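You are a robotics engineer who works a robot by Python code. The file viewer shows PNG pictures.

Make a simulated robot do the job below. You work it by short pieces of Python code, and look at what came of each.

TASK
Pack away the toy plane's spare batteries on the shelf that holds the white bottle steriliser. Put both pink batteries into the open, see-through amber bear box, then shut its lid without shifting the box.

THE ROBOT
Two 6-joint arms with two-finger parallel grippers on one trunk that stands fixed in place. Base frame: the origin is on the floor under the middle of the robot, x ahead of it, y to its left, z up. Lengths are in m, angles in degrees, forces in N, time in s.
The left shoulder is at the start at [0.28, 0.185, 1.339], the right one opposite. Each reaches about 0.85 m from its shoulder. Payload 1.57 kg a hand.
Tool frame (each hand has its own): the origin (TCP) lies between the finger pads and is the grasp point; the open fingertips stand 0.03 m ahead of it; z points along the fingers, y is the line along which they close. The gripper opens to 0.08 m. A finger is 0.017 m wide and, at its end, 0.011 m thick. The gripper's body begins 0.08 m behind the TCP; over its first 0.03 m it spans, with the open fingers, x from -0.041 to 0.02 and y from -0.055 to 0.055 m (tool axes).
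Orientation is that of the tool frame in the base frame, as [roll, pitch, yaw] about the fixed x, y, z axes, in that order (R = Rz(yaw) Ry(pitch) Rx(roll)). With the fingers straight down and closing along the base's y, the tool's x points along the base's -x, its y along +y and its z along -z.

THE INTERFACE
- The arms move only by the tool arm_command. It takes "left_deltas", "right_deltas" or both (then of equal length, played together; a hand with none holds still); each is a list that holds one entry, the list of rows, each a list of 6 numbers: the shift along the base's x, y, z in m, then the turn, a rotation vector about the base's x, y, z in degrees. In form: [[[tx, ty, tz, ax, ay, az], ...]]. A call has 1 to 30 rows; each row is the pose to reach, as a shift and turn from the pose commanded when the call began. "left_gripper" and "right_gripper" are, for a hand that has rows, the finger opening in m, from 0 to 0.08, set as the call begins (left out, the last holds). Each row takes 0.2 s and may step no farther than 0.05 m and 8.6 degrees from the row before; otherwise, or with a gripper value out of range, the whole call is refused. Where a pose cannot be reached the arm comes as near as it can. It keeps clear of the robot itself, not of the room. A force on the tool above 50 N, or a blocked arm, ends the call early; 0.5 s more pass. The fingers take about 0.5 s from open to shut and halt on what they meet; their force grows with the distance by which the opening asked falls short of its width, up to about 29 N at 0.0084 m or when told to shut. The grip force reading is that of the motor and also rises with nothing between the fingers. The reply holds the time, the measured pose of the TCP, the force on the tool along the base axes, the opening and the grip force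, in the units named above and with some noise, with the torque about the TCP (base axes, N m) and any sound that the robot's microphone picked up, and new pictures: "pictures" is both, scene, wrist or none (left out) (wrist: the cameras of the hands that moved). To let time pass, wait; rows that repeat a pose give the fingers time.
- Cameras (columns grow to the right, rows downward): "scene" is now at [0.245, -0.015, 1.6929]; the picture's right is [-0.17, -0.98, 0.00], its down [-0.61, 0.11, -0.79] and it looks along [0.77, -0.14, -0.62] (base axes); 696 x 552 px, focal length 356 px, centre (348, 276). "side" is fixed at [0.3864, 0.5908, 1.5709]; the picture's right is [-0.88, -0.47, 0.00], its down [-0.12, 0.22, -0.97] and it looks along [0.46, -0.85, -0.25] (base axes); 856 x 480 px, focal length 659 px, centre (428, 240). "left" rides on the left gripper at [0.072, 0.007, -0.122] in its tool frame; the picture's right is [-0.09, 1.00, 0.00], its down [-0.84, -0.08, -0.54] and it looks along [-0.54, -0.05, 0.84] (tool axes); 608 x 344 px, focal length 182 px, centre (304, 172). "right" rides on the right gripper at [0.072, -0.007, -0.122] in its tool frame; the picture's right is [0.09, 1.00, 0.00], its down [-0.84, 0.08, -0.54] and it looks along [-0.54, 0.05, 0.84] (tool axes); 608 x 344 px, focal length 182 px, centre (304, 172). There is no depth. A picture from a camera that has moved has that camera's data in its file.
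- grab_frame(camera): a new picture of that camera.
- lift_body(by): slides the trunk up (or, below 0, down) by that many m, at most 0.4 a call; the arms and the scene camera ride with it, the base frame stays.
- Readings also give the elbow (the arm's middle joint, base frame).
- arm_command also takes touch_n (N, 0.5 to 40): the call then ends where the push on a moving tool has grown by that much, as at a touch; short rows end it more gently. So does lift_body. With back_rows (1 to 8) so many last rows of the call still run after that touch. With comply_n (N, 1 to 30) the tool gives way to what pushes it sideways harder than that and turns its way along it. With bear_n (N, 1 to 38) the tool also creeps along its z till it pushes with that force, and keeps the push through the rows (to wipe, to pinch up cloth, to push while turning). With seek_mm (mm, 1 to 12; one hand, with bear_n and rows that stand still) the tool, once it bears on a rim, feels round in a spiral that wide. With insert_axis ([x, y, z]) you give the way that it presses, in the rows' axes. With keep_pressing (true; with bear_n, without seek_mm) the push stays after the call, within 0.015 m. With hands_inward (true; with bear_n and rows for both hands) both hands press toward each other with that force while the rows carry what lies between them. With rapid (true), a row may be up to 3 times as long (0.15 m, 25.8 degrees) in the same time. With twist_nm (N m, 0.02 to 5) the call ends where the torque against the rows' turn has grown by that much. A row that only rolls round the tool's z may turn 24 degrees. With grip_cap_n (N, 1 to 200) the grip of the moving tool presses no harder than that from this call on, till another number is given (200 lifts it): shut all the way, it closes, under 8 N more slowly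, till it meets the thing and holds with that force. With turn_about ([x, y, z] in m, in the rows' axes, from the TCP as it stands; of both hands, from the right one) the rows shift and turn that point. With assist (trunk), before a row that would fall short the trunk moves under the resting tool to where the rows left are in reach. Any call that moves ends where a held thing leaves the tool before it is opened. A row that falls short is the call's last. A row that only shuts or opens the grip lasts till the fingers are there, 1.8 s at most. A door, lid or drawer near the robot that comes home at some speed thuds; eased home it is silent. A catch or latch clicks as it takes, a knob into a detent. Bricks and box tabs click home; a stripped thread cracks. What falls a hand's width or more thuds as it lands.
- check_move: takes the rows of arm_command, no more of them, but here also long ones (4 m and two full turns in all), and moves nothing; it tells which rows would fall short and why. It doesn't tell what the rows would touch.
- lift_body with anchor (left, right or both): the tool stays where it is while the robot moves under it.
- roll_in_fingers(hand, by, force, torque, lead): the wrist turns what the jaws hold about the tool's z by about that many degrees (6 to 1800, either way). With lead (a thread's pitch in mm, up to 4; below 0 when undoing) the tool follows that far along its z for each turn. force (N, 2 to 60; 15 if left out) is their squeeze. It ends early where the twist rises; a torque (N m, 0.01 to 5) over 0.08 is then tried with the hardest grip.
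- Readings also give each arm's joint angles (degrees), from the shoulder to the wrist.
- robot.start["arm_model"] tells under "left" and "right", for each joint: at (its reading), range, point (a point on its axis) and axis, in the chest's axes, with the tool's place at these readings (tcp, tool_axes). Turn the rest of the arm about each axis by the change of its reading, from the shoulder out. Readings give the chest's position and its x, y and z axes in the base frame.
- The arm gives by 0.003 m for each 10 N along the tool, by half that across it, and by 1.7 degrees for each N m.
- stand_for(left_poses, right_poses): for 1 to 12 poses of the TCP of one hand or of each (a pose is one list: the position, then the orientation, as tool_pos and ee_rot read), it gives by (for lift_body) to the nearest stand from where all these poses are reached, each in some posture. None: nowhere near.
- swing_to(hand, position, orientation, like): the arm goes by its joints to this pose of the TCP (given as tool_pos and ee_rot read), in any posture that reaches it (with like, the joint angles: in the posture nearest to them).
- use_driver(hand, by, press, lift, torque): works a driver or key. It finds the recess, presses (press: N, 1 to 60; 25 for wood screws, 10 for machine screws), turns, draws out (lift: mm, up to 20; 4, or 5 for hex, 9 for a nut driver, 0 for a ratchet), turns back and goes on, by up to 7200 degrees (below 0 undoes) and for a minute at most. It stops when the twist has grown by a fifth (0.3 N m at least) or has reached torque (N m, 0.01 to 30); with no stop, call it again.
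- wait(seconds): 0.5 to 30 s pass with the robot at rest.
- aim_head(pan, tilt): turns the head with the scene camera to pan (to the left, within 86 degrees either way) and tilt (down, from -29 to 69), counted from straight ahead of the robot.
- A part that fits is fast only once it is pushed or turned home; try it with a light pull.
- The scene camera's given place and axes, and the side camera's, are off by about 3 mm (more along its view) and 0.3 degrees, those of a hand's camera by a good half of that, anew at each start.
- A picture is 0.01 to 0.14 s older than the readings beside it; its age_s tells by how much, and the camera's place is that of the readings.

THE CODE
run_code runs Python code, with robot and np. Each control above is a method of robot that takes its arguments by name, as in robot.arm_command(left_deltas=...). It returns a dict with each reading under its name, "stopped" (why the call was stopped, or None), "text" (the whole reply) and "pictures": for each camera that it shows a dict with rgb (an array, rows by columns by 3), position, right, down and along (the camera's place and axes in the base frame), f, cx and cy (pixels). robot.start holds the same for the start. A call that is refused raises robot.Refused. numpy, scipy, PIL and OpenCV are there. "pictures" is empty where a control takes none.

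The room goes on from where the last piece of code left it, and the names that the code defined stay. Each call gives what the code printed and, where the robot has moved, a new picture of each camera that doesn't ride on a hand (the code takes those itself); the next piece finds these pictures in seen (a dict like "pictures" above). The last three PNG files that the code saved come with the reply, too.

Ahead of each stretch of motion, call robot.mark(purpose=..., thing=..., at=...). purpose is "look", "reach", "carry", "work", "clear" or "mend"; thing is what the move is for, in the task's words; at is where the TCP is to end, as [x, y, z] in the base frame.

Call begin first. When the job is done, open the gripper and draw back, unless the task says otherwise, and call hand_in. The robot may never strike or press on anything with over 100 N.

Request:
begin()

```text
The code runs in /workdir/runs/start0.
clock: 0.0
left_tool_pos: [0.6091, 0.1468, 1.4589]
left_ee_rot: [180.0, 0.0, -180.0]
left_force: [-0.5, 0.6, 0.3]
left_torque: [-0.03, -0.04, -0.02]
left_width: 0.0801
left_finger_force: 0.0
left_joint angles: [-6.6, 0.7, 0.0, 92.8, 0.0, 86.5, 6.6]
left_elbow: [0.3204, 0.1804, 1.668]
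right_tool_pos: [0.5318, -0.289, 1.5066]
right_ee_rot: [180.0, 0.0, 180.0]
right_force: [-0.3, 0.2, -0.1]
right_torque: [-0.02, 0.01, 0.0]
right_width: 0.0797
right_finger_force: 0.1
right_joint angles: [22.6, -8.6, 0.0, 93.2, 0.0, 95.4, -22.6]
right_elbow: [0.2675, -0.1805, 1.6685]
trunk travel left (down, up): [-0.934, 0.056]
chest position: [0.2792, -0.0003, 1.3401]
chest axes: [[1.0, -0.0002, -0.0001], [0.0002, 1.0, 0.0], [0.0001, 0.0, 1.0]]
head pan, tilt: [-10.0, 38.2]
at 0 s; pictures: scene, side
```

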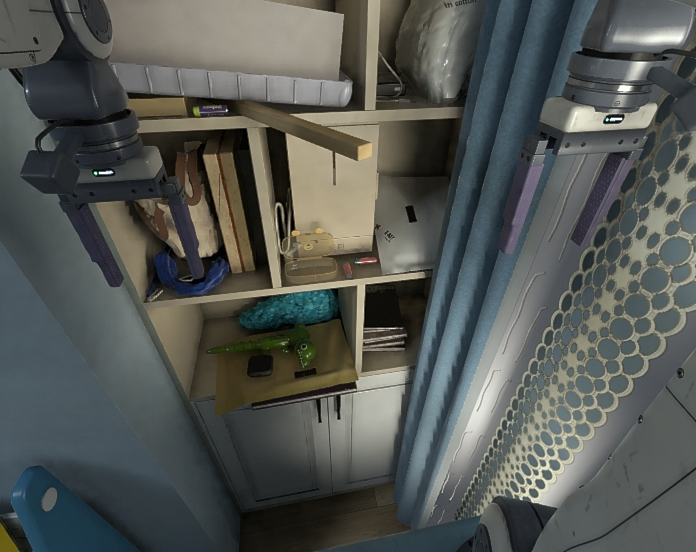

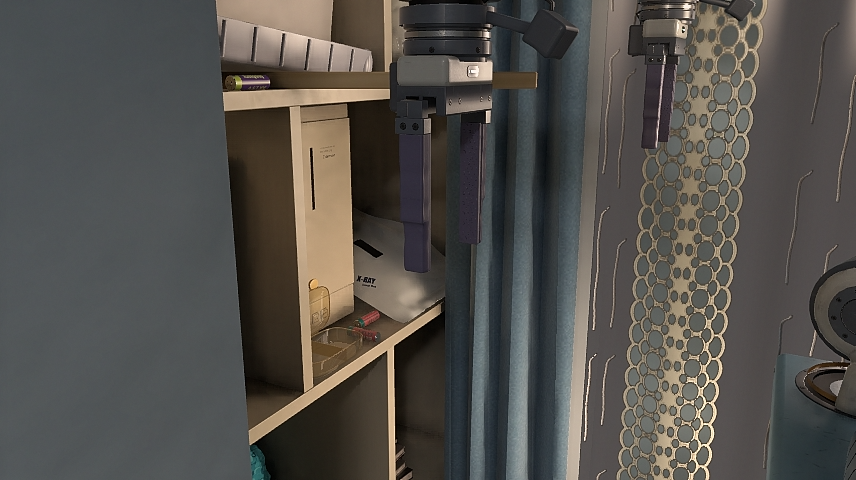

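```python
from PIL import Image
import json
print(robot.start.keys())
S=robot.start['pictures']
for k,v in S.items():
    print(k,{a:(b if a!='rgb' else b.shape) for a,b in v.items()})
def crop(p,box,s,name):
    im=Image.fromarray(p['rgb']).crop(box); im=im.resize((im.width*s,im.height*s),Image.BICUBIC); im.save(name)
crop(S['scene'],(260,200,440,320),6,'a.png')
crop(S['side'],(280,240,460,410),6,'b.png')
print(json.dumps(robot.start['arm_model']))
```

```text
dict_keys(['stopped', 'text', 'clock', 'left_tool_pos', 'left_ee_rot', 'left_force', 'left_torque', 'left_width', 'left_finger_force', 'left_joint angles', 'left_elbow', 'right_tool_pos', 'right_ee_rot', 'right_force', 'right_torque', 'right_width', 'right_finger_force', 'right_joint angles', 'right_elbow', 'trunk travel left (down, up)', 'chest position', 'chest axes', 'head pan, tilt', 'pictures', 'arm_model'])
scene {'position': array([ 0.245 , -0.015 ,  1.6929]), 'right': array([-0.1736, -0.9848,  0.    ]), 'down': array([-0.6088,  0.1073, -0.7861]), 'along': array([ 0.7741, -0.1365, -0.6181]), 'f': 355.8, 'cx': 348.0, 'cy': 276.0, 'age_s': 0.045, 'rgb': (552, 696, 3)}
right {'position': array([ 0.4609, -0.2963,  1.6277]), 'right': array([-0.0927,  0.9957, -0.0019]), 'down': array([0.8356, 0.0789, 0.5436]), 'along': array([ 0.5414,  0.0488, -0.8393]), 'f': 182.1, 'cx': 304.0, 'cy': 172.0, 'age_s': 0.033, 'rgb': (344, 608, 3)}
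left {'position': array([0.5404, 0.1532, 1.5798]), 'right': array([9.090e-02, 9.959e-01, 2.000e-04]), 'down': array([ 0.8366, -0.0765,  0.5424]), 'along': array([ 0.5401, -0.0491, -0.8401]), 'f': 182.1, 'cx': 304.0, 'cy': 172.0, 'age_s': 0.034, 'rgb': (344, 608, 3)}
side {'position': array([0.3864, 0.5908, 1.5709]), 'right': array([-0.8805, -0.474 ,  0.    ]), 'down': array([-0.1193,  0.2217, -0.9678]), 'along': array([ 0.4587, -0.8522, -0.2518]), 'f': 659.4, 'cx': 428.0, 'cy': 240.0, 'age_s': 0.027, 'rgb': (480, 856, 3)}
{"left": {"at": [-6.65, 0.67, 0.0, 92.85, 0.01, 86.46, 6.62], "range": [[-112.0, 112.0], [-18.0, 155.0], [0.0, 0.0], [2.0, 147.0], [-164.0, 164.0], [-115.0, 115.0], [-172.0, 172.0]], "point": [[-0.0001, 0.185, -0.0999], [-0.0001, 0.185, 0.0001], [0.001, 0.1849, 0.0987], [0.0389, 0.1805, 0.3283], [0.1335, 0.1694, 0.358], [0.33, 0.1466, 0.3459], [0.33, 0.1465, 0.2759]], "axis": [[-0.0001, 0.0, 1.0], [0.1157, 0.9933, 0.0], [0.0, 0.0, 0.0], [0.1157, 0.9933, 0.0], [-0.9914, 0.1155, 0.0612], [0.1157, 0.9933, -0.0001], [-0.0006, 0.0002, 1.0]], "slides": [false, false, false, false, false, false, false], "tcp": [0.3301, 0.1465, 0.1209], "tool_axes": [[-1.0, 0.0005, -0.0006], [0.0005, 1.0, -0.0002], [0.0006, -0.0002, -1.0]]}, "right": {"at": [22.56, -8.59, 0.0, 93.24, -0.01, 95.35, -22.55], "range": [[-112.0, 112.0], [-18.0, 155.0], [0.0, 0.0], [2.0, 147.0], [-164.0, 164.0], [-115.0, 115.0], [-172.0, 172.0]], "point": [[-0.0001, -0.185, -0.0999], [-0.0001, -0.185, 0.0001], [-0.0137, -0.1793, 0.0976], [-0.013, -0.1796, 0.3303], [0.0696, -0.214, 0.3744], [0.2518, -0.2896, 0.3929], [0.2518, -0.2897, 0.3229]], "axis": [[0.0001, 0.0, -1.0], [0.3836, 0.9235, 0.0], [0.0, 0.0, 0.0], [0.3836, 0.9235, 0.0], [0.9194, -0.382, 0.0934], [0.3836, 0.9235, -0.0001], [0.0, -0.0001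, -1.0]], "slides": [false, false, false, false, false, false, false], "tcp": [0.2518, -0.2897, 0.1679], "tool_axes": [[-1.0, 0.0001, 0.0], [0.0001, 1.0, -0.0001], [0.0, -0.0001, -1.0]]}}
at 0 s; pictures: a.png, b.png
```

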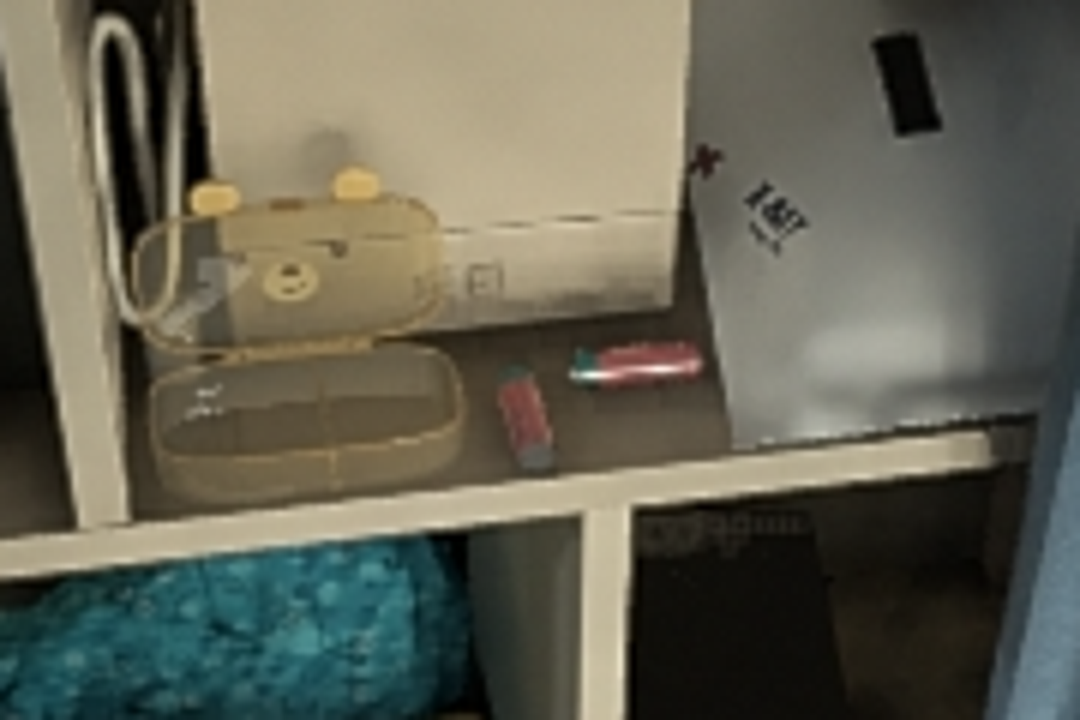

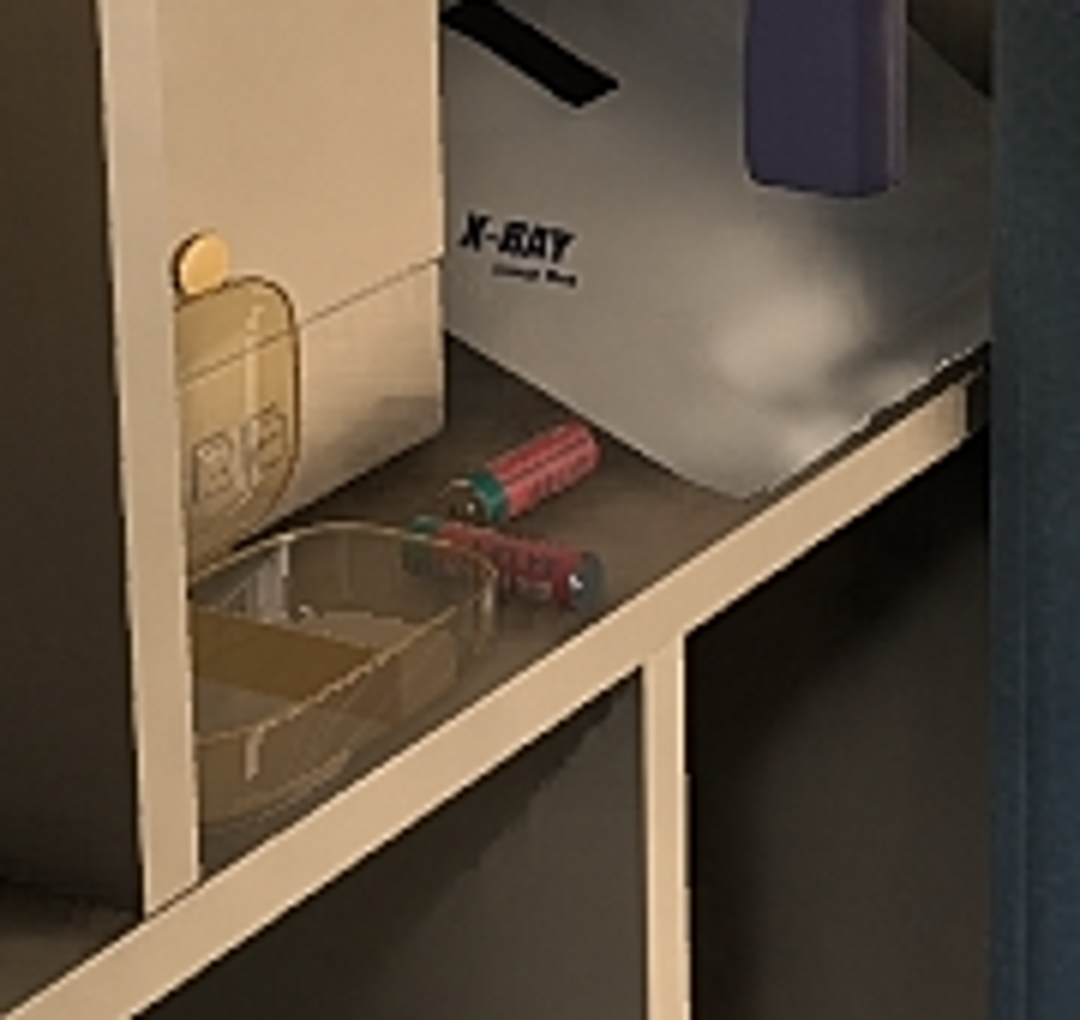

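```python
def avg(cam,n=6):
    fs=[robot.grab_frame(camera=cam) for _ in range(n)]
    ps=[f['pictures'][cam] if 'pictures' in f else f for f in fs]
    p=dict(ps[-1]); p['rgb']=np.mean([q['rgb'].astype(float) for q in ps],0).round().astype(np.uint8)
    for k in ['position','right','down','along']: p[k]=np.mean([q[k] for q in ps],0)
    return p
def ray(p,u,v):
    d=p['along']+p['right']*(u-p['cx'])/p['f']+p['down']*(v-p['cy'])/p['f']; return np.array(p['position']),d/np.linalg.norm(d)
def tri(*obs):
    A=np.zeros((3,3));b=np.zeros(3);rs=[]
    for p,u,v in obs:
        o,d=ray(p,u,v);M=np.eye(3)-np.outer(d,d);A+=M;b+=M@o;rs.append((o,M))
    x=np.linalg.solve(A,b);return x.round(4),[round(float(np.linalg.norm(M@(x-o))),4) for o,M in rs]
def proj(p,X):
    d=np.array(X)-p['position'];z=d@p['along'];return np.stack([p['cx']+p['f']*(d@p['right'])/z,p['cy']+p['f']*(d@p['down'])/z],-1)
def onz(p,u,v,z):
    o,d=ray(p,u,v);return (o+d*(z-o[2])/d[2]).round(4)
sc=avg('scene');sd=avg('side');L0=avg('left');R0=avg('right')
A=lambda u,v:(sc,260+u/6,200+v/6)
B=lambda u,v:(sd,280+u/6,240+v/6)
for n,a,b in [('ear R',(357,184),(203,262)),('bat1 near',(537,458),(585,580)),('bat1 far',(515,378),(415,540)),('bat2 L',(574,368),(462,503)),('bat2 R',(702,360),(590,445)),('bag corner',(735,448),(745,498)),('divider foot R',(131,521),(198,880)),('divider foot L',(78,528),(146,915)),('lowdiv R',(632,507),(686,637)),('lowdiv L',(583,514),(643,662)),('divider front top',(333,450),(392,650)),('ster foot R',(672,305),(443,430)),('ster seam R',(680,211),(441,258))]:
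    print(n,tri(A(*a),B(*b)))
print('stick',tri((sc,365,151),(sd,536,79)))
print('upper div',tri((sc,259,127),(sd,295,107)))
Image.fromarray(np.vstack([L0['rgb'],R0['rgb']])).resize((1216,1376),Image.BICUBIC).save('a.png')
crop(sc,(200,70,500,330),4,'b.png')
crop(sd,(200,30,600,450),3,'c.png')
```

```text
ear R (array([ 0.9136, -0.07  ,  1.2939]), [0.0009, 0.0009])
bat1 near (array([ 0.8502, -0.1249,  1.2101]), [0.0014, 0.0014])
bat1 far (array([ 0.8982, -0.125 ,  1.2112]), [0.0008, 0.0008])
bat2 L (array([ 0.9006, -0.1485,  1.2115]), [0.0011, 0.0011])
bat2 R (array([ 0.8962, -0.1982,  1.2112]), [0.0002, 0.0002])
bag corner (array([ 0.8515, -0.2003,  1.2036]), [0.0015, 0.0015])
divider foot R (array([0.8477, 0.0232, 1.2024]), [0.0005, 0.0005])
divider foot L (array([0.8457, 0.0418, 1.2037]), [0.0006, 0.0006])
lowdiv R (array([ 0.8455, -0.1604,  1.1842]), [0.0003, 0.0003])
lowdiv L (array([ 0.8455, -0.1416,  1.1844]), [0.0011, 0.0011])
divider front top (array([ 0.852 , -0.0509,  1.2217]), [0.0009, 0.0009])
ster foot R (array([ 0.9399, -0.1966,  1.2079]), [0.0002, 0.0002])
ster seam R (array([ 0.9391, -0.1975,  1.2535]), [0.001, 0.001])
stick (array([ 0.628 , -0.1014,  1.5596]), [0.0004, 0.0004])
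upper div (array([0.8547, 0.022 , 1.5297]), [0.0011, 0.0011])
at 0 s; pictures: a.png, b.png, c.png
```

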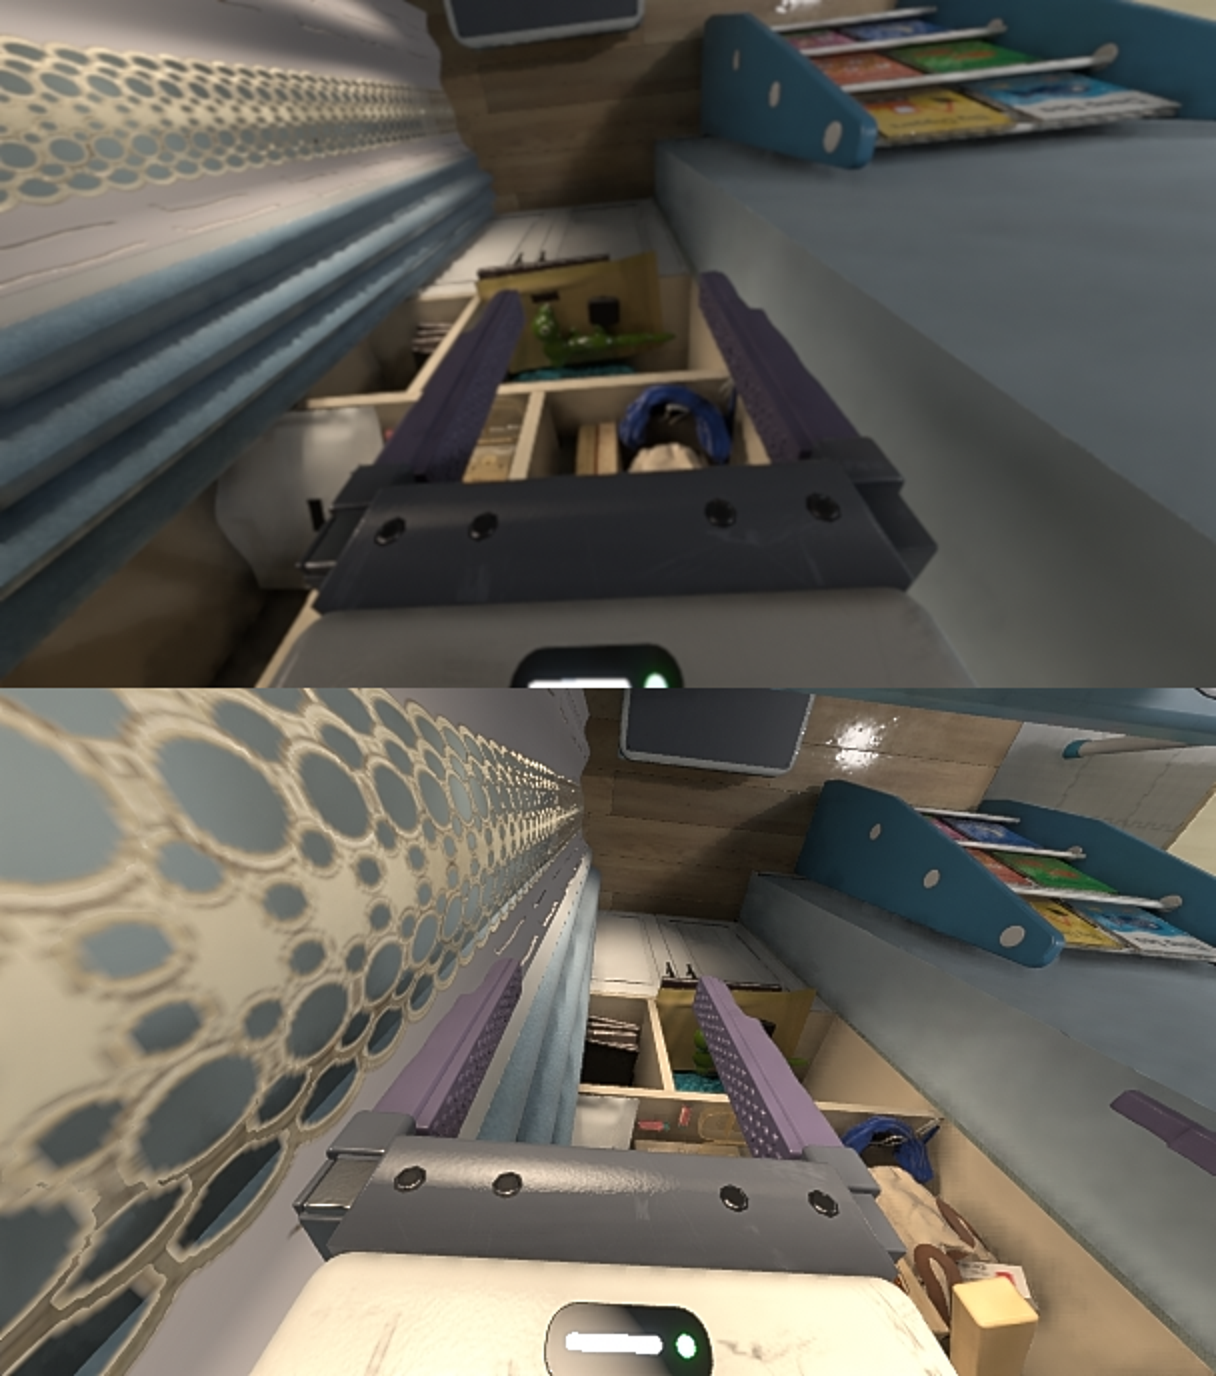

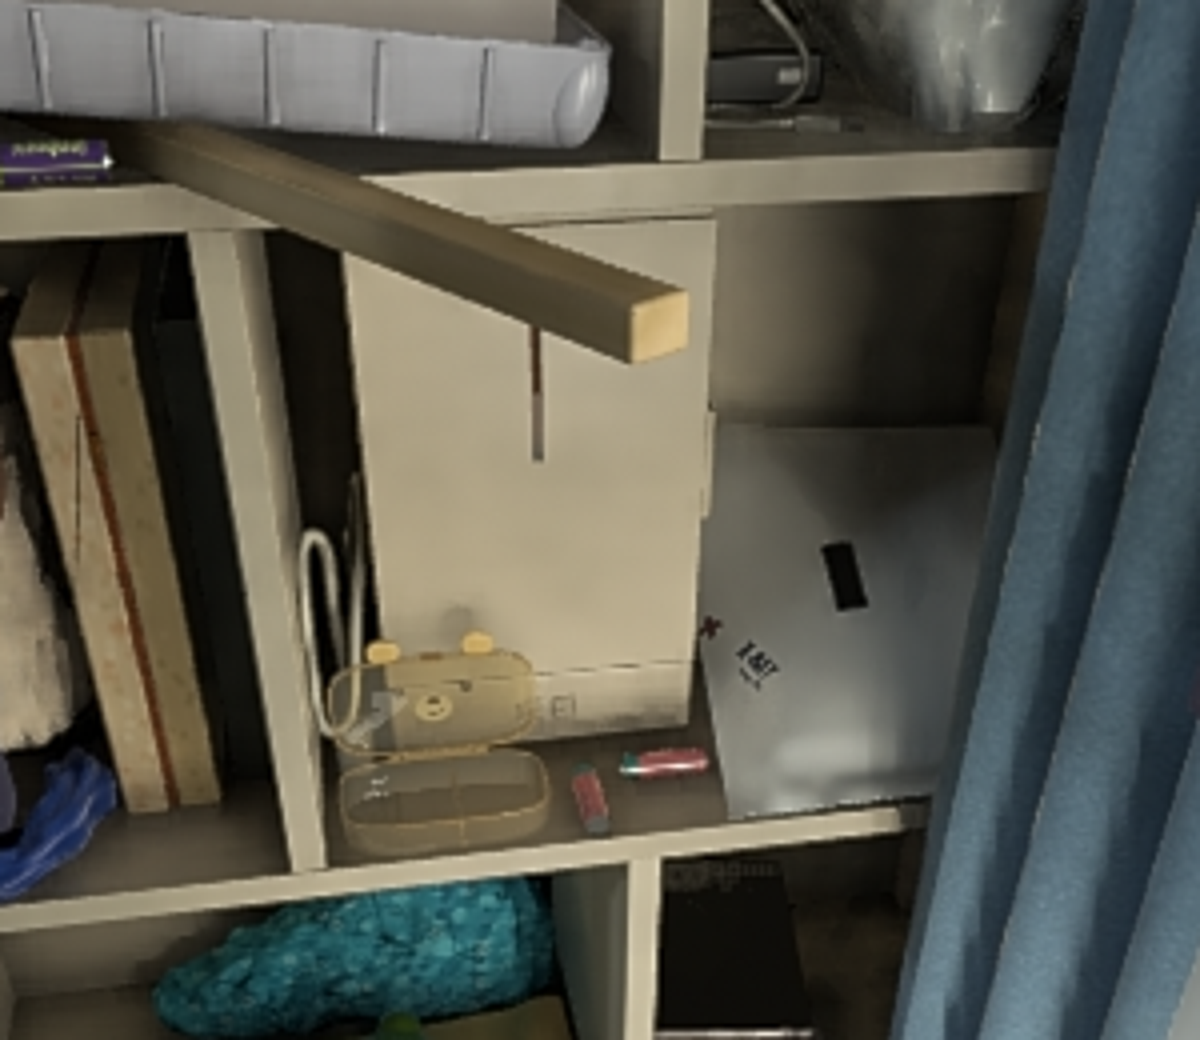

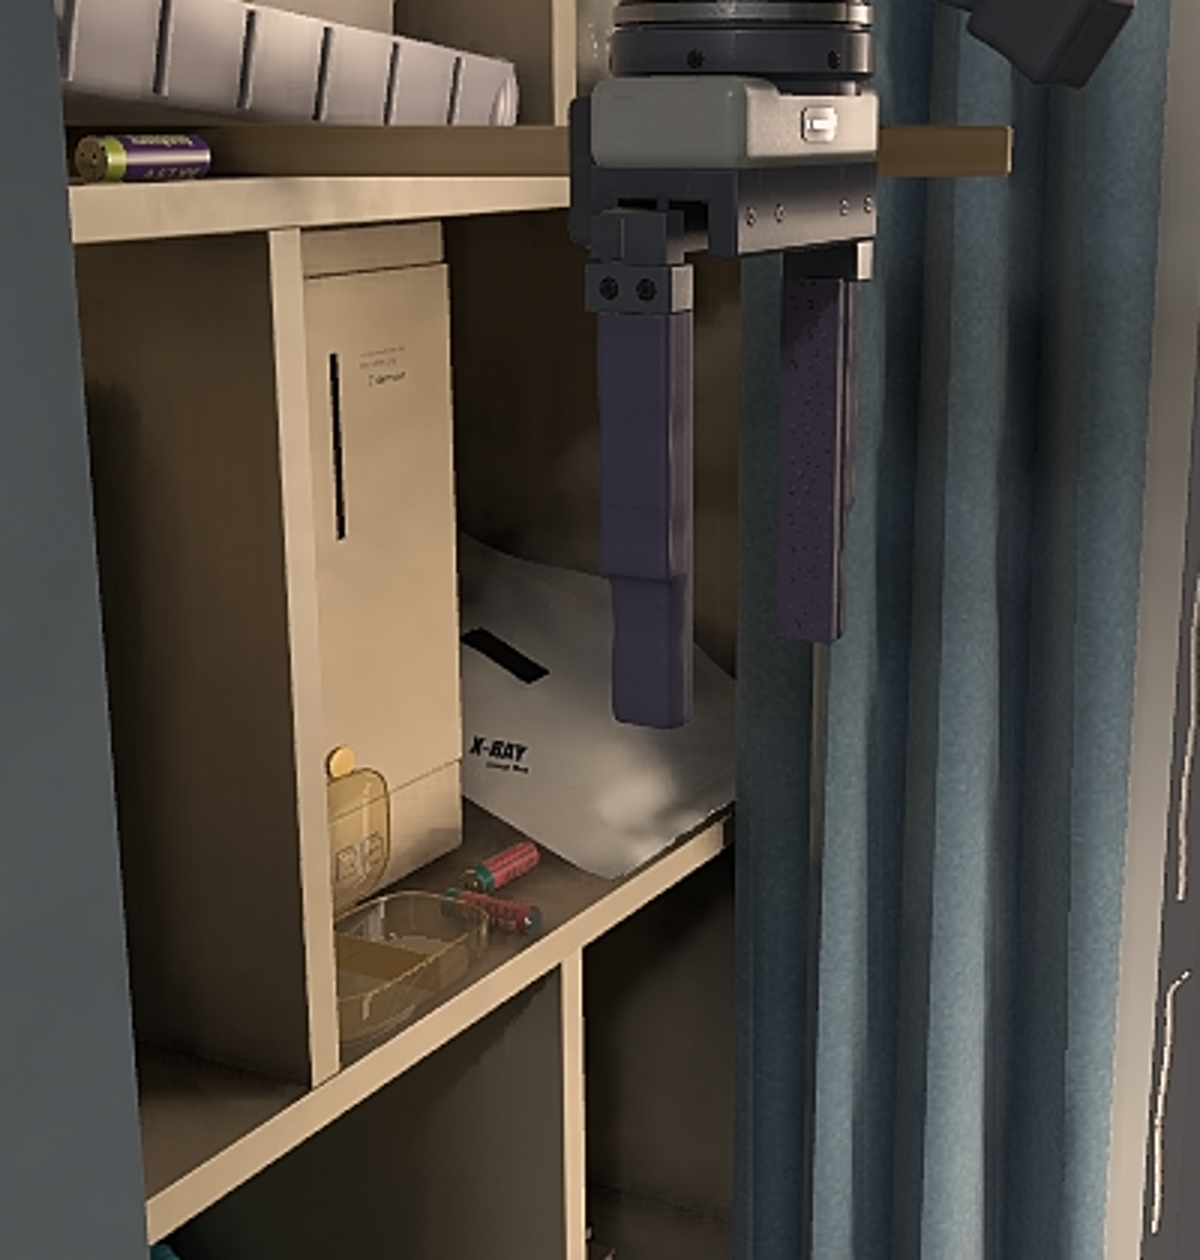

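```python
from scipy.spatial.transform import Rotation as Rot, Slerp
from scipy.optimize import least_squares
from PIL import ImageDraw
AM=robot.start['arm_model']
def fk(hand,q,chest):
    m=AM[hand];R=np.eye(3);t=np.zeros(3);pts=[];axs=[]
    for i in range(7):
        p=np.array(m['point'][i]);a=np.array(m['axis'][i])
        pts.append(R@p+t+chest);axs.append(R@a)
        if np.linalg.norm(a)<.5: continue
        Ri=Rot.from_rotvec(a/np.linalg.norm(a)*np.radians(q[i]-m['at'][i])).as_matrix()
        t=t+R@(p-Ri@p);R=R@Ri
    return R@np.array(m['tcp'])+t+chest,R@np.array(m['tool_axes']).T,np.array(pts),np.array(axs)
idx=[0,1,3,4,5,6]
def ik(hand,P,Rm,chest,q0):
    rg=np.array(AM[hand]['range'])[idx]
    def f(x):
        q=np.zeros(7);q[idx]=x;p,R,_,_=fk(hand,q,chest)
        return np.r_[(p-P)*100,Rot.from_matrix(R@Rm.T).as_rotvec()*20]
    r=least_squares(f,np.clip(np.array(q0)[idx],rg[:,0]+.1,rg[:,1]-.1),bounds=(rg[:,0],rg[:,1]))
    q=np.zeros(7);q[idx]=r.x;return q,np.linalg.norm(r.fun)
ch=np.array(robot.start['chest position'])
sc=avg('scene',12);sd=avg('side',12)
def view(p,box,s,name,pts=(),lines=(),gain=1.0):
    a=np.clip(p['rgb'].astype(float)*gain,0,255).astype(np.uint8)
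    im=Image.fromarray(a).crop(box); im=im.resize((int(im.width*s),int(im.height*s)),Image.LANCZOS);d=ImageDraw.Draw(im)
    T=lambda X:(proj(p,X)-box[:2])*s
    for X in pts:
        u,v=T(X);d.ellipse([u-3,v-3,u+3,v+3],outline='red')
    for Ln in lines:
        d.line([tuple(x) for x in T(np.array(Ln))],fill='cyan',width=1)
    im.save(name)
pl,Rl,Pl,Al=fk('left',robot.start['left_joint angles'],ch)
th=np.linspace(0,2*np.pi,40)
def circ(c,a,r):
    a=a/np.linalg.norm(a);u=np.cross(a,[.3,.5,.8]);u/=np.linalg.norm(u);v=np.cross(a,u);return c+r*(np.outer(np.cos(th),u)+np.outer(np.sin(th),v))
view(sc,(0,0,260,300),4,'a.png',pts=[Pl[5],Pl[6],pl],lines=[circ(Pl[5]-Al[5]*0.03,Al[5],0.03)],gain=1.6)
view(sc,(275,220,385,295),11,'b.png',gain=1.3)
view(sd,(300,270,400,385),10,'c.png',gain=1.5)
for n,uv in [('L',(152,415)),('R',(465,395)),('front mid',(300,453)),('back mid',(300,358)),('div back',(321,380)),('div front',(333,450))]:
    print(n,onz(*A(*uv),1.225))
```

```text
L [0.8785 0.0121 1.225 ]
R [ 0.8708 -0.1018  1.225 ]
front mid [ 0.8467 -0.0389  1.225 ]
back mid [ 0.9047 -0.0441  1.225 ]
div back [ 0.8893 -0.0505  1.225 ]
div front [ 0.8464 -0.0506  1.225 ]
at 0 s; pictures: a.png, b.png, c.png
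```

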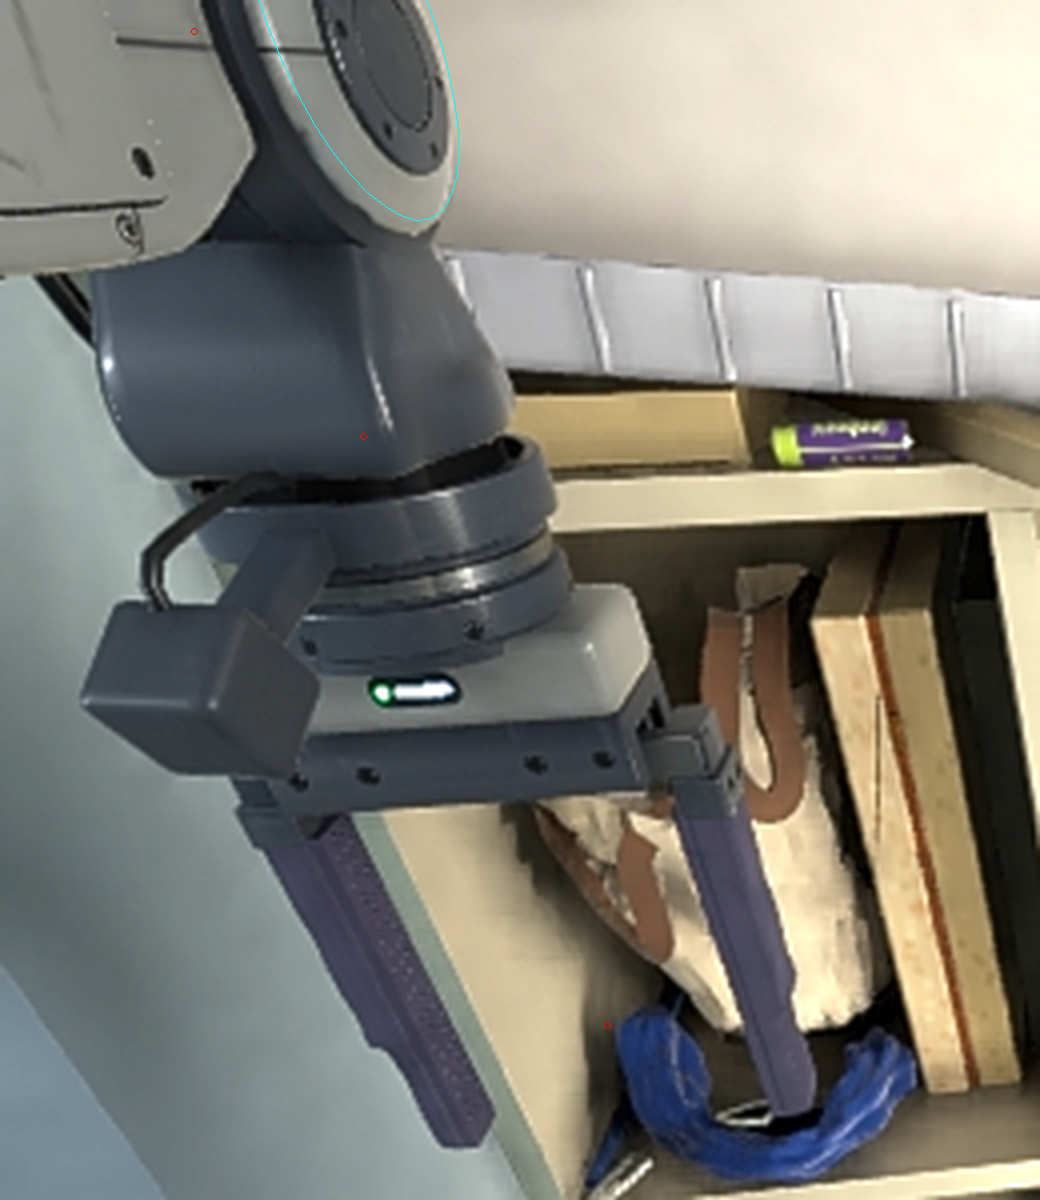

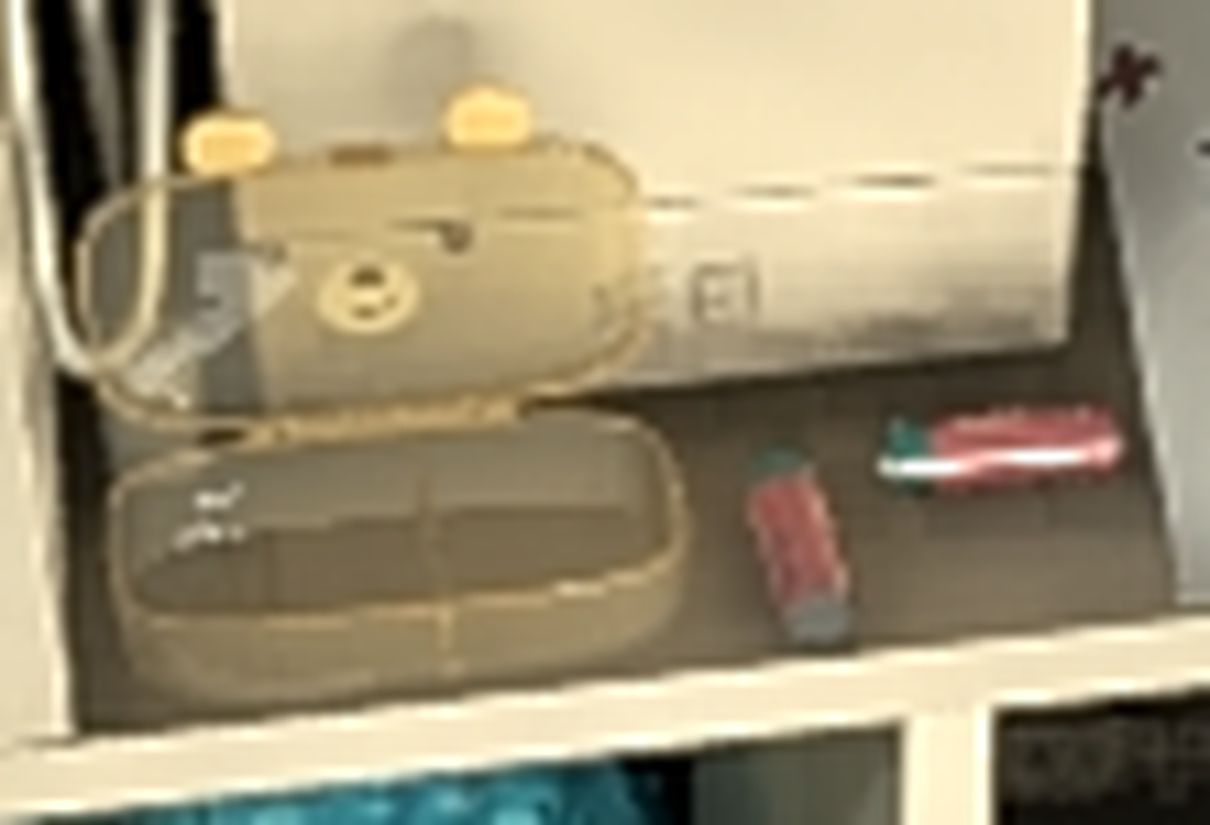

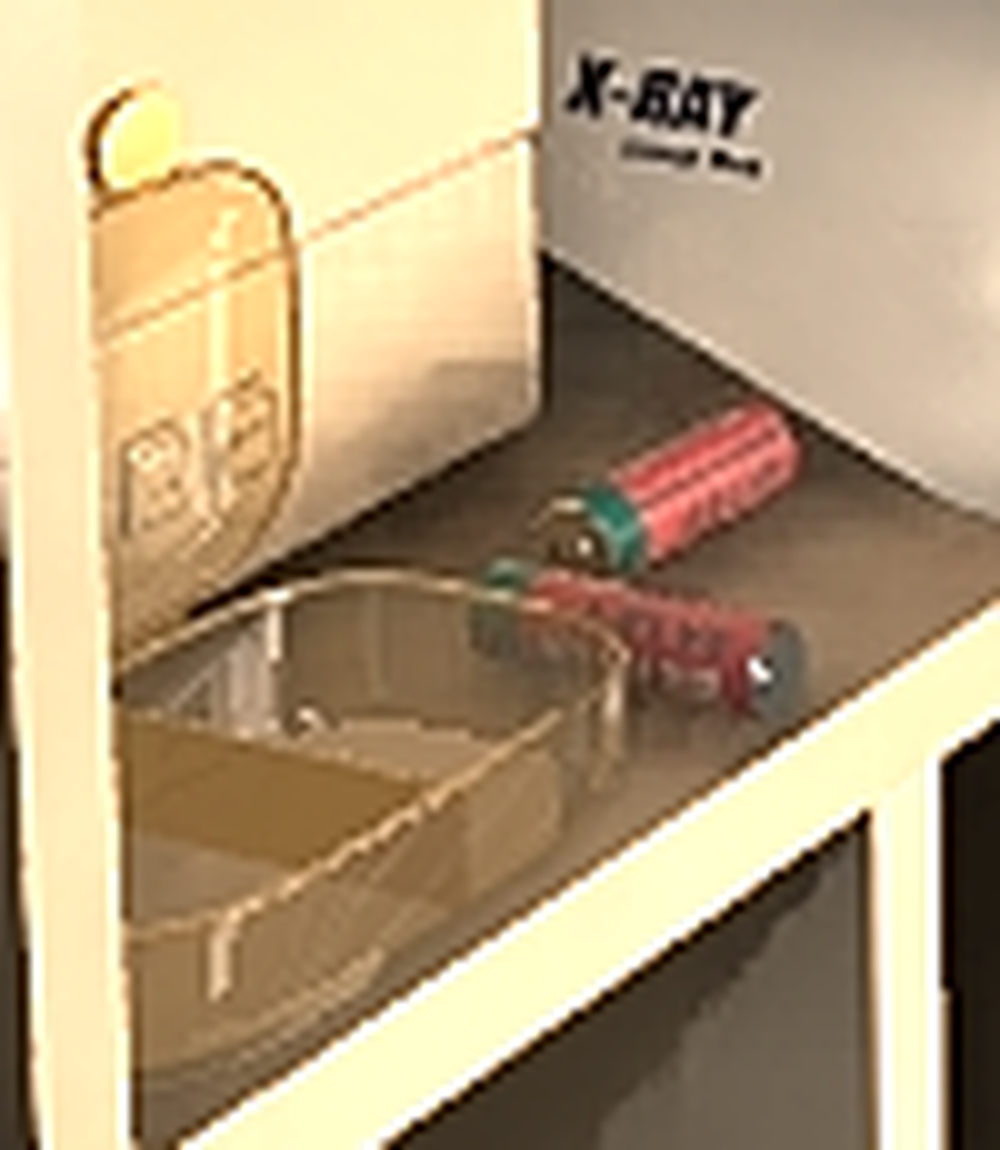

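```python
sp=[(113,500),(125,580),(160,615),(250,622),(440,605),(600,585),(660,565),(685,520),(670,460),(630,422),(560,413),(200,452),(140,473)]
dp=[(130,660),(200,625),(280,592),(360,575),(450,583),(540,605),(610,630),(625,660),(560,715),(440,795),(300,870),(220,910),(140,937)]
obs=[(sc,275+u/11,220+v/11) for u,v in sp]+[(sd,300+u/10,270+v/10) for u,v in dp]
def sdf(P,x):
    cx,cy,yaw,hx,hy,r=x[:6];c,s=np.cos(yaw),np.sin(yaw);d=P[:2]-[cx,cy];q=np.abs([c*d[0]+s*d[1],-s*d[0]+c*d[1]])-[hx-r,hy-r]
    return np.linalg.norm(np.maximum(q,0))+min(max(q),0)-r
def onz_(p,u,v,z):
    o,d=ray(p,u,v);return o+d*(z-o[2])/d[2]
r=least_squares(lambda x:[sdf(onz_(*o,x[6]),x)*1000 for o in obs],[.88,-.045,0,.03,.057,.02,1.225],x_scale=.01);print(r.x.round(4),r.fun.round(1))
a4=lambda u,v:(sc,u/4,v/4); c3=lambda u,v:(sd,200+u/3,30+v/3)
lp=np.array(robot.start['left_tool_pos'])
print('rail corner',tri(a4(640,790),c3(878,243))[0]-lp)
print('tip R',tri(a4(790,1115),c3(825,640))[0]-lp,'tip L',tri(a4(465,1145),c3(675,725))[0]-lp)
def onx(p,u,v,x):
    o,d=ray(p,u,v);return (o+d*(x-o[0])/d[0]).round(4)
def ony(p,u,v,y):
    o,d=ray(p,u,v);return (o+d*(y-o[1])/d[1]).round(4)
print('curtain foot',onz(sc,397,515,0.02),onz(sc,412,530,0.02),onz(sc,450,520,0.02))
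print('curtain foot L cam',onz(L0,497/2,215/2,.02),onz(L0,490/2,175/2,.02),onz(L0,465/2,145/2,.02),onz(L0,440/2,80/2,.02),onz(L0,440/2,20/2,.02))
print('curtain foot R cam',onz(R0,600/2,(875-688)/2,.02),onz(R0,592/2,(860-688)/2,.02),onz(R0,585/2,(800-688)/2,.02))
print('wall',onz(L0,655/2,145/2,0),onz(L0,652/2,200/2,0))
print('stick',onz(sc,200+150/4,70+180/4,1.55),onz(sc,200+635/4,70+362/4,1.55),onz(sc,200+688/4,70+348/4,1.55))
def Rt(yaw,tilt,side=0):
    # fingers down, camera towards the robot; tilt: fingers point forward about the closing axis; side: about tool x; yaw about base z
    return (Rot.from_euler('z',yaw,degrees=True)*Rot.from_euler('x',side,degrees=True)*Rot.from_euler('y',-tilt,degrees=True)).as_matrix()@np.diag([-1.,1,-1])
for dz in [0,-.1,-.15,-.2,-.25]:
    print('dz',dz)
    for n,tip,Rm in [('b1',[.875,-.125,1.207],Rt(0,25)),('box',[.877,-.072,1.209],Rt(0,25)),('boxup',[.877,-.072,1.25],Rt(0,25)),('b2a',[.898,-.173,1.207],Rt(-95,20,-8)),('b2b',[.898,-.173,1.207],Rt(85,20,8)),('b2c',[.898,-.173,1.207],Rt(-95,20,8)),('lid',[.925,-.045,1.28],Rt(0,35))]:
        P=np.array(tip)-Rm[:,2]*.03;c=ch+[0,0,dz]
        q,e=ik('right',P,Rm,c,[0,40,0,60,0,60,0]);_,_,pts,_=fk('right',q,c)
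        print('  ',n,q.round(0),round(e,2),'elb',pts[3].round(3),'j4',pts[4].round(3),'wr',pts[5].round(3))
```

```text
[ 0.8784 -0.0446  0.003   0.0299  0.0563  0.0213  1.225 ] [ 0.7 -0.8  0.4  0.7  1.9  1.1  1.4  0.  -0.3 -0.9 -1.6 -2.1 -0.5  2.1
  1.2  0.2  1.5  0.3 -0.5 -0.6 -0.8 -0.9 -0.  -2.2 -2.1  1.8]
rail corner [-0.0201 -0.0379  0.0805]
tip R [-0.0059 -0.0426 -0.03  ] tip L [-0.0066  0.047  -0.0292]
curtain foot [ 0.7431 -0.307   0.02  ] [ 0.6823 -0.3513  0.02  ] [ 0.6886 -0.5141  0.02  ]
curtain foot L cam [ 0.8669 -0.3387  0.02  ] [ 0.7153 -0.3272  0.02  ] [ 0.6053 -0.3935  0.02  ] [ 0.4035 -0.4197  0.02  ] [ 0.2502 -0.3662  0.02  ]
curtain foot R cam [ 0.7353 -0.3069  0.02  ] [ 0.6822 -0.3435  0.02  ] [ 0.4812 -0.3836  0.02  ]
wall [0.6721 0.3217 0.    ] [0.8704 0.3052 0.    ]
stick [0.846  0.0508 1.55  ] [ 0.6256 -0.0942  1.55  ] [ 0.6337 -0.1111  1.55  ]
dz 0
   b1 [-7. 39.  0. 86. -6. 30. 11.] 0.0 elb [ 0.51  -0.157  1.575] j4 [ 0.606 -0.145  1.551] wr [ 0.767 -0.125  1.438]
   box [-13.  40.   0.  83. -10.  33.  20.] 0.0 elb [ 0.512 -0.131  1.568] j4 [ 0.607 -0.109  1.548] wr [ 0.769 -0.072  1.44 ]
   boxup [-13.  37.   0.  80.  -9.  39.  19.] 0.0 elb [ 0.5   -0.134  1.581] j4 [ 0.597 -0.112  1.57 ] wr [ 0.769 -0.072  1.481]
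   b2a [ -9.  74.   0.  13. -18.  97.  99.] 3.46 elb [ 0.601 -0.137  1.395] j4 [ 0.692 -0.123  1.435] wr [ 0.888 -0.094  1.444]
   b2b [  7.  74.   0.  13.  20.  96. -88.] 2.26 elb [ 0.603 -0.225  1.395] j4 [ 0.693 -0.236  1.434] wr [ 0.89  -0.26   1.443]
   b2c [-10.  63.   0.  37. -22.  79. 110.] 0.0 elb [ 0.583 -0.133  1.458] j4 [ 0.68  -0.116  1.477] wr [ 0.872 -0.083  1.444]
   lid [-16.  40.   0.  73. -16.  34.  26.] 0.0 elb [ 0.507 -0.121  1.571] j4 [ 0.603 -0.094  1.567] wr [ 0.779 -0.045  1.489]
dz -0.1
   b1 [-7. 32.  0. 77. -4. 46.  9.] 0.0 elb [ 0.482 -0.16   1.5  ] j4 [ 0.581 -0.148  1.503] wr [ 0.767 -0.125  1.438]
   box [-13.  34.   0.  73.  -7.  49.  17.] 0.0 elb [ 0.488 -0.137  1.492] j4 [ 0.585 -0.115  1.498] wr [ 0.769 -0.072  1.44 ]
   boxup [-13.  33.   0.  67.  -7.  56.  16.] 0.0 elb [ 0.484 -0.138  1.495] j4 [ 0.579 -0.116  1.515] wr [ 0.769 -0.072  1.481]
   b2a [ -9.  66.   0.  13. -20. 102.  97.] 5.1 elb [ 0.589 -0.137  1.344] j4 [ 0.672 -0.124  1.397] wr [ 0.864 -0.095  1.436]
   b2b [  7.  65.   0.  13.  21. 101. -85.] 3.9 elb [ 0.59  -0.225  1.344] j4 [ 0.674 -0.235  1.398] wr [ 0.867 -0.26   1.437]
   b2c [-10.  65.   0.  13. -22.  97. 102.] 0.79 elb [ 0.587 -0.132  1.347] j4 [ 0.67  -0.118  1.401] wr [ 0.861 -0.084  1.442]
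   lid [-16.  37.   0.  59. -12.  51.  20.] 0.0 elb [ 0.496 -0.124  1.482] j4 [ 0.589 -0.098  1.508] wr [ 0.779 -0.045  1.489]
dz -0.15
   b1 [-7. 31.  0. 69. -4. 55.  8.] 0.0 elb [ 0.476 -0.161  1.454] j4 [ 0.574 -0.149  1.473] wr [ 0.767 -0.125  1.438]
   box [-13.  33.   0.  65.  -6.  58.  15.] 0.0 elb [ 0.483 -0.138  1.446] j4 [ 0.578 -0.116  1.468] wr [ 0.769 -0.072  1.44 ]
   boxup [-13.  34.   0.  56.  -6.  66.  14.] 0.0 elb [ 0.486 -0.138  1.444] j4 [ 0.576 -0.117  1.48 ] wr [ 0.769 -0.072  1.481]
   b2a [ -9.  61.   0.  13. -20. 104.  95.] 6.3 elb [ 0.58  -0.137  1.317] j4 [ 0.66  -0.125  1.377] wr [ 0.848 -0.095  1.43 ]
   b2b [  7.  61.   0.  13.  22. 102. -84.] 5.09 elb [ 0.581 -0.225  1.318] j4 [ 0.661 -0.235  1.377] wr [ 0.85  -0.26   1.431]
   b2c [-10.  61.   0.  13. -22.  99. 101.] 2.0 elb [ 0.578 -0.133  1.321] j4 [ 0.656 -0.119  1.381] wr [ 0.844 -0.086  1.437]
   lid [-16.  39.   0.  46. -10.  62.  18.] 0.0 elb [ 0.503 -0.122  1.425] j4 [ 0.589 -0.098  1.47 ] wr [ 0.779 -0.045  1.489]
dz -0.2
   b1 [-7. 31.  0. 59. -3. 65.  8.] 0.0 elb [ 0.478 -0.161  1.403] j4 [ 0.571 -0.149  1.438] wr [ 0.767 -0.125  1.438]
   box [-13.  34.   0.  54.  -6.  68.  14.] 0.0 elb [ 0.487 -0.137  1.393] j4 [ 0.576 -0.117  1.432] wr [ 0.769 -0.072  1.44 ]
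   boxup [-13.  37.   0.  39.  -6.  79.  13.] 0.0 elb [ 0.501 -0.134  1.38 ] j4 [ 0.581 -0.115  1.436] wr [ 0.769 -0.072  1.481]
   b2a [ -9.  57.   0.  13. -21. 105.  94.] 7.74 elb [ 0.57  -0.138  1.289] j4 [ 0.645 -0.125  1.354] wr [ 0.829 -0.095  1.421]
   b2b [  8.  57.   0.  13.  23. 103. -82.] 6.53 elb [ 0.571 -0.225  1.289] j4 [ 0.646 -0.235  1.355] wr [ 0.831 -0.26   1.422]
   b2c [-10.  56.   0.  13. -23. 100.  99.] 3.46 elb [ 0.568 -0.134  1.293] j4 [ 0.641 -0.121  1.359] wr [ 0.824 -0.088  1.429]
   lid [-16.  50.   0.  13.  -9.  83.  14.] 0.08 elb [ 0.543 -0.111  1.325] j4 [ 0.608 -0.093  1.398] wr [ 0.778 -0.045  1.488]
dz -0.25
   b1 [-7. 34.  0. 43. -3. 77.  7.] 0.0 elb [ 0.492 -0.159  1.341] j4 [ 0.575 -0.149  1.396] wr [ 0.767 -0.125  1.438]
   box [-13.  39.   0.  35.  -6.  82.  13.] 0.0 elb [ 0.506 -0.133  1.324] j4 [ 0.584 -0.115  1.384] wr [ 0.769 -0.072  1.44 ]
   boxup [-13.  46.   0.  13.  -6.  95.  11.] 0.88 elb [ 0.533 -0.126  1.294] j4 [ 0.593 -0.113  1.372] wr [ 0.758 -0.074  1.474]
   b2a [-10.  53.   0.  13. -22. 105.  92.] 9.4 elb [ 0.559 -0.138  1.259] j4 [ 0.629 -0.126  1.329] wr [ 0.808 -0.095  1.409]
   b2b [  8.  53.   0.  13.  24. 104. -81.] 8.19 elb [ 0.56  -0.225  1.26 ] j4 [ 0.63  -0.235  1.33 ] wr [ 0.809 -0.26   1.41 ]
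   b2c [-10.  52.   0.  13. -24. 100.  98.] 5.14 elb [ 0.556 -0.135  1.264] j4 [ 0.625 -0.122  1.335] wr [ 0.802 -0.09   1.418]
   lid [-16.  46.   0.  13.  -9.  82.  13.] 2.02 elb [ 0.531 -0.114  1.292] j4 [ 0.591 -0.098  1.37 ] wr [ 0.755 -0.051  1.471]
at 0 s; pictures: none, as the robot has not moved
```

```python
b4=lambda u,v:(sc,200+u/4,70+v/4)
for x in [.70,.74,.78,.82,.846]:
    print(x,'scene',[tuple(onx(*b4(*uv),x)[1:]) for uv in [(1050,190),(1000,460),(945,760),(895,1030)]])
    print('    right',[tuple(onx(R0,u/2,(v-688)/2,x)[1:]) for u,v in [(573,1140),(583,1050)]],' side',[tuple(onx(sd,u,v,x)[1:]) for u,v in [(447,130),(445,300)]],' left',[tuple(onx(L0,u/2,v/2,x)[1:]) for u,v in [(0,668),(215,480),(305,400)]])
print('ceiling',onx(*c3(285,230),.846),onx(*c3(560,207),.846),onx(*b4(230,231),.846),onx(*b4(900,199),.846))
print('shelf edge',onx(*c3(325,1083),.846),onx(*c3(700,838),.846))
print('ster',onz(sc,275+620/11,220+388/11,1.208),onz(sc,275+1060/11,220+342/11,1.208),onz(sd,300+190/10,270+610/10,1.208),onz(sd,300+540/10,270+412/10,1.208))
# hand camera body, seen from the side (left hand)
for uv in [(579,30),(560,60),(522,35),(540,10),(552,0)]:
    print('cam',ony(sd,*uv,lp[1]+.007)-lp)
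view(sd,(380,0,620,140),5,'a.png',gain=1.5)
view(R0,(280,180,400,240),9,'b.png',gain=1.2)
```

```text
0.7 scene [(np.float64(-0.2455), np.float64(1.5697)), (np.float64(-0.2457), np.float64(1.4773)), (np.float64(-0.2463), np.float64(1.3433)), (np.float64(-0.2468), np.float64(1.1798))]
    right [(np.float64(-0.3033), np.float64(1.4246)), (np.float64(-0.3027), np.float64(1.298))]  side [(np.float64(-0.0339), np.float64(1.5084)), (np.float64(-0.0319), np.float64(1.3202))]  left [(np.float64(-0.0976), np.float64(1.5294)), (np.float64(-0.0906), np.float64(1.4449)), (np.float64(-0.0861), np.float64(1.3761))]
0.74 scene [(np.float64(-0.2658), np.float64(1.5589)), (np.float64(-0.266), np.float64(1.4583)), (np.float64(-0.2667), np.float64(1.3126)), (np.float64(-0.2672), np.float64(1.1347))]
    right [(np.float64(-0.3045), np.float64(1.3906)), (np.float64(-0.3037), np.float64(1.2428))]  side [(np.float64(-0.1136), np.float64(1.5004)), (np.float64(-0.1114), np.float64(1.2882))]  left [(np.float64(-0.1604), np.float64(1.5167)), (np.float64(-0.1517), np.float64(1.4111)), (np.float64(-0.1461), np.float64(1.3251))]
0.78 scene [(np.float64(-0.286), np.float64(1.548)), (np.float64(-0.2863), np.float64(1.4394)), (np.float64(-0.287), np.float64(1.2818)), (np.float64(-0.2875), np.float64(1.0896))]
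    right [(np.float64(-0.3057), np.float64(1.3567)), (np.float64(-0.3048), np.float64(1.1877))]  side [(np.float64(-0.1933), np.float64(1.4924)), (np.float64(-0.1908), np.float64(1.2563))]  left [(np.float64(-0.2233), np.float64(1.5041)), (np.float64(-0.2128), np.float64(1.3772)), (np.float64(-0.2061), np.float64(1.274))]
0.82 scene [(np.float64(-0.3063), np.float64(1.5372)), (np.float64(-0.3066), np.float64(1.4204)), (np.float64(-0.3073), np.float64(1.2511)), (np.float64(-0.3079), np.float64(1.0445))]
    right [(np.float64(-0.3069), np.float64(1.3227)), (np.float64(-0.3058), np.float64(1.1325))]  side [(np.float64(-0.2729), np.float64(1.4845)), (np.float64(-0.2702), np.float64(1.2243))]  left [(np.float64(-0.2861), np.float64(1.4914)), (np.float64(-0.2739), np.float64(1.3434)), (np.float64(-0.2661), np.float64(1.223))]
0.846 scene [(np.float64(-0.3194), np.float64(1.5302)), (np.float64(-0.3198), np.float64(1.4081)), (np.float64(-0.3206), np.float64(1.2311)), (np.float64(-0.3212), np.float64(1.0152))]
    right [(np.float64(-0.3076), np.float64(1.3006)), (np.float64(-0.3065), np.float64(1.0967))]  side [(np.float64(-0.3247), np.float64(1.4793)), (np.float64(-0.3219), np.float64(1.2035))]  left [(np.float64(-0.327), np.float64(1.4832)), (np.float64(-0.3136), np.float64(1.3215)), (np.float64(-0.3051), np.float64(1.1898))]
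ceiling [0.846  0.0331 1.5319] [ 0.846  -0.1504  1.5327] [0.846  0.0238 1.53  ] [ 0.846  -0.2525  1.5295]
shelf edge [0.846  0.0346 1.2028] [ 0.846  -0.2809  1.2008]
ster [ 0.9378 -0.0969  1.208 ] [ 0.9385 -0.1947  1.208 ] [ 0.9399 -0.1091  1.208 ] [ 0.9411 -0.1986  1.208 ]
cam [-0.0977  0.007   0.1359]
cam [-0.0861  0.007   0.1174]
cam [-0.059   0.007   0.1337]
cam [-0.0709  0.007   0.1491]
cam [-0.0788  0.007   0.1549]
at 0 s; pictures: a.png, b.png
```

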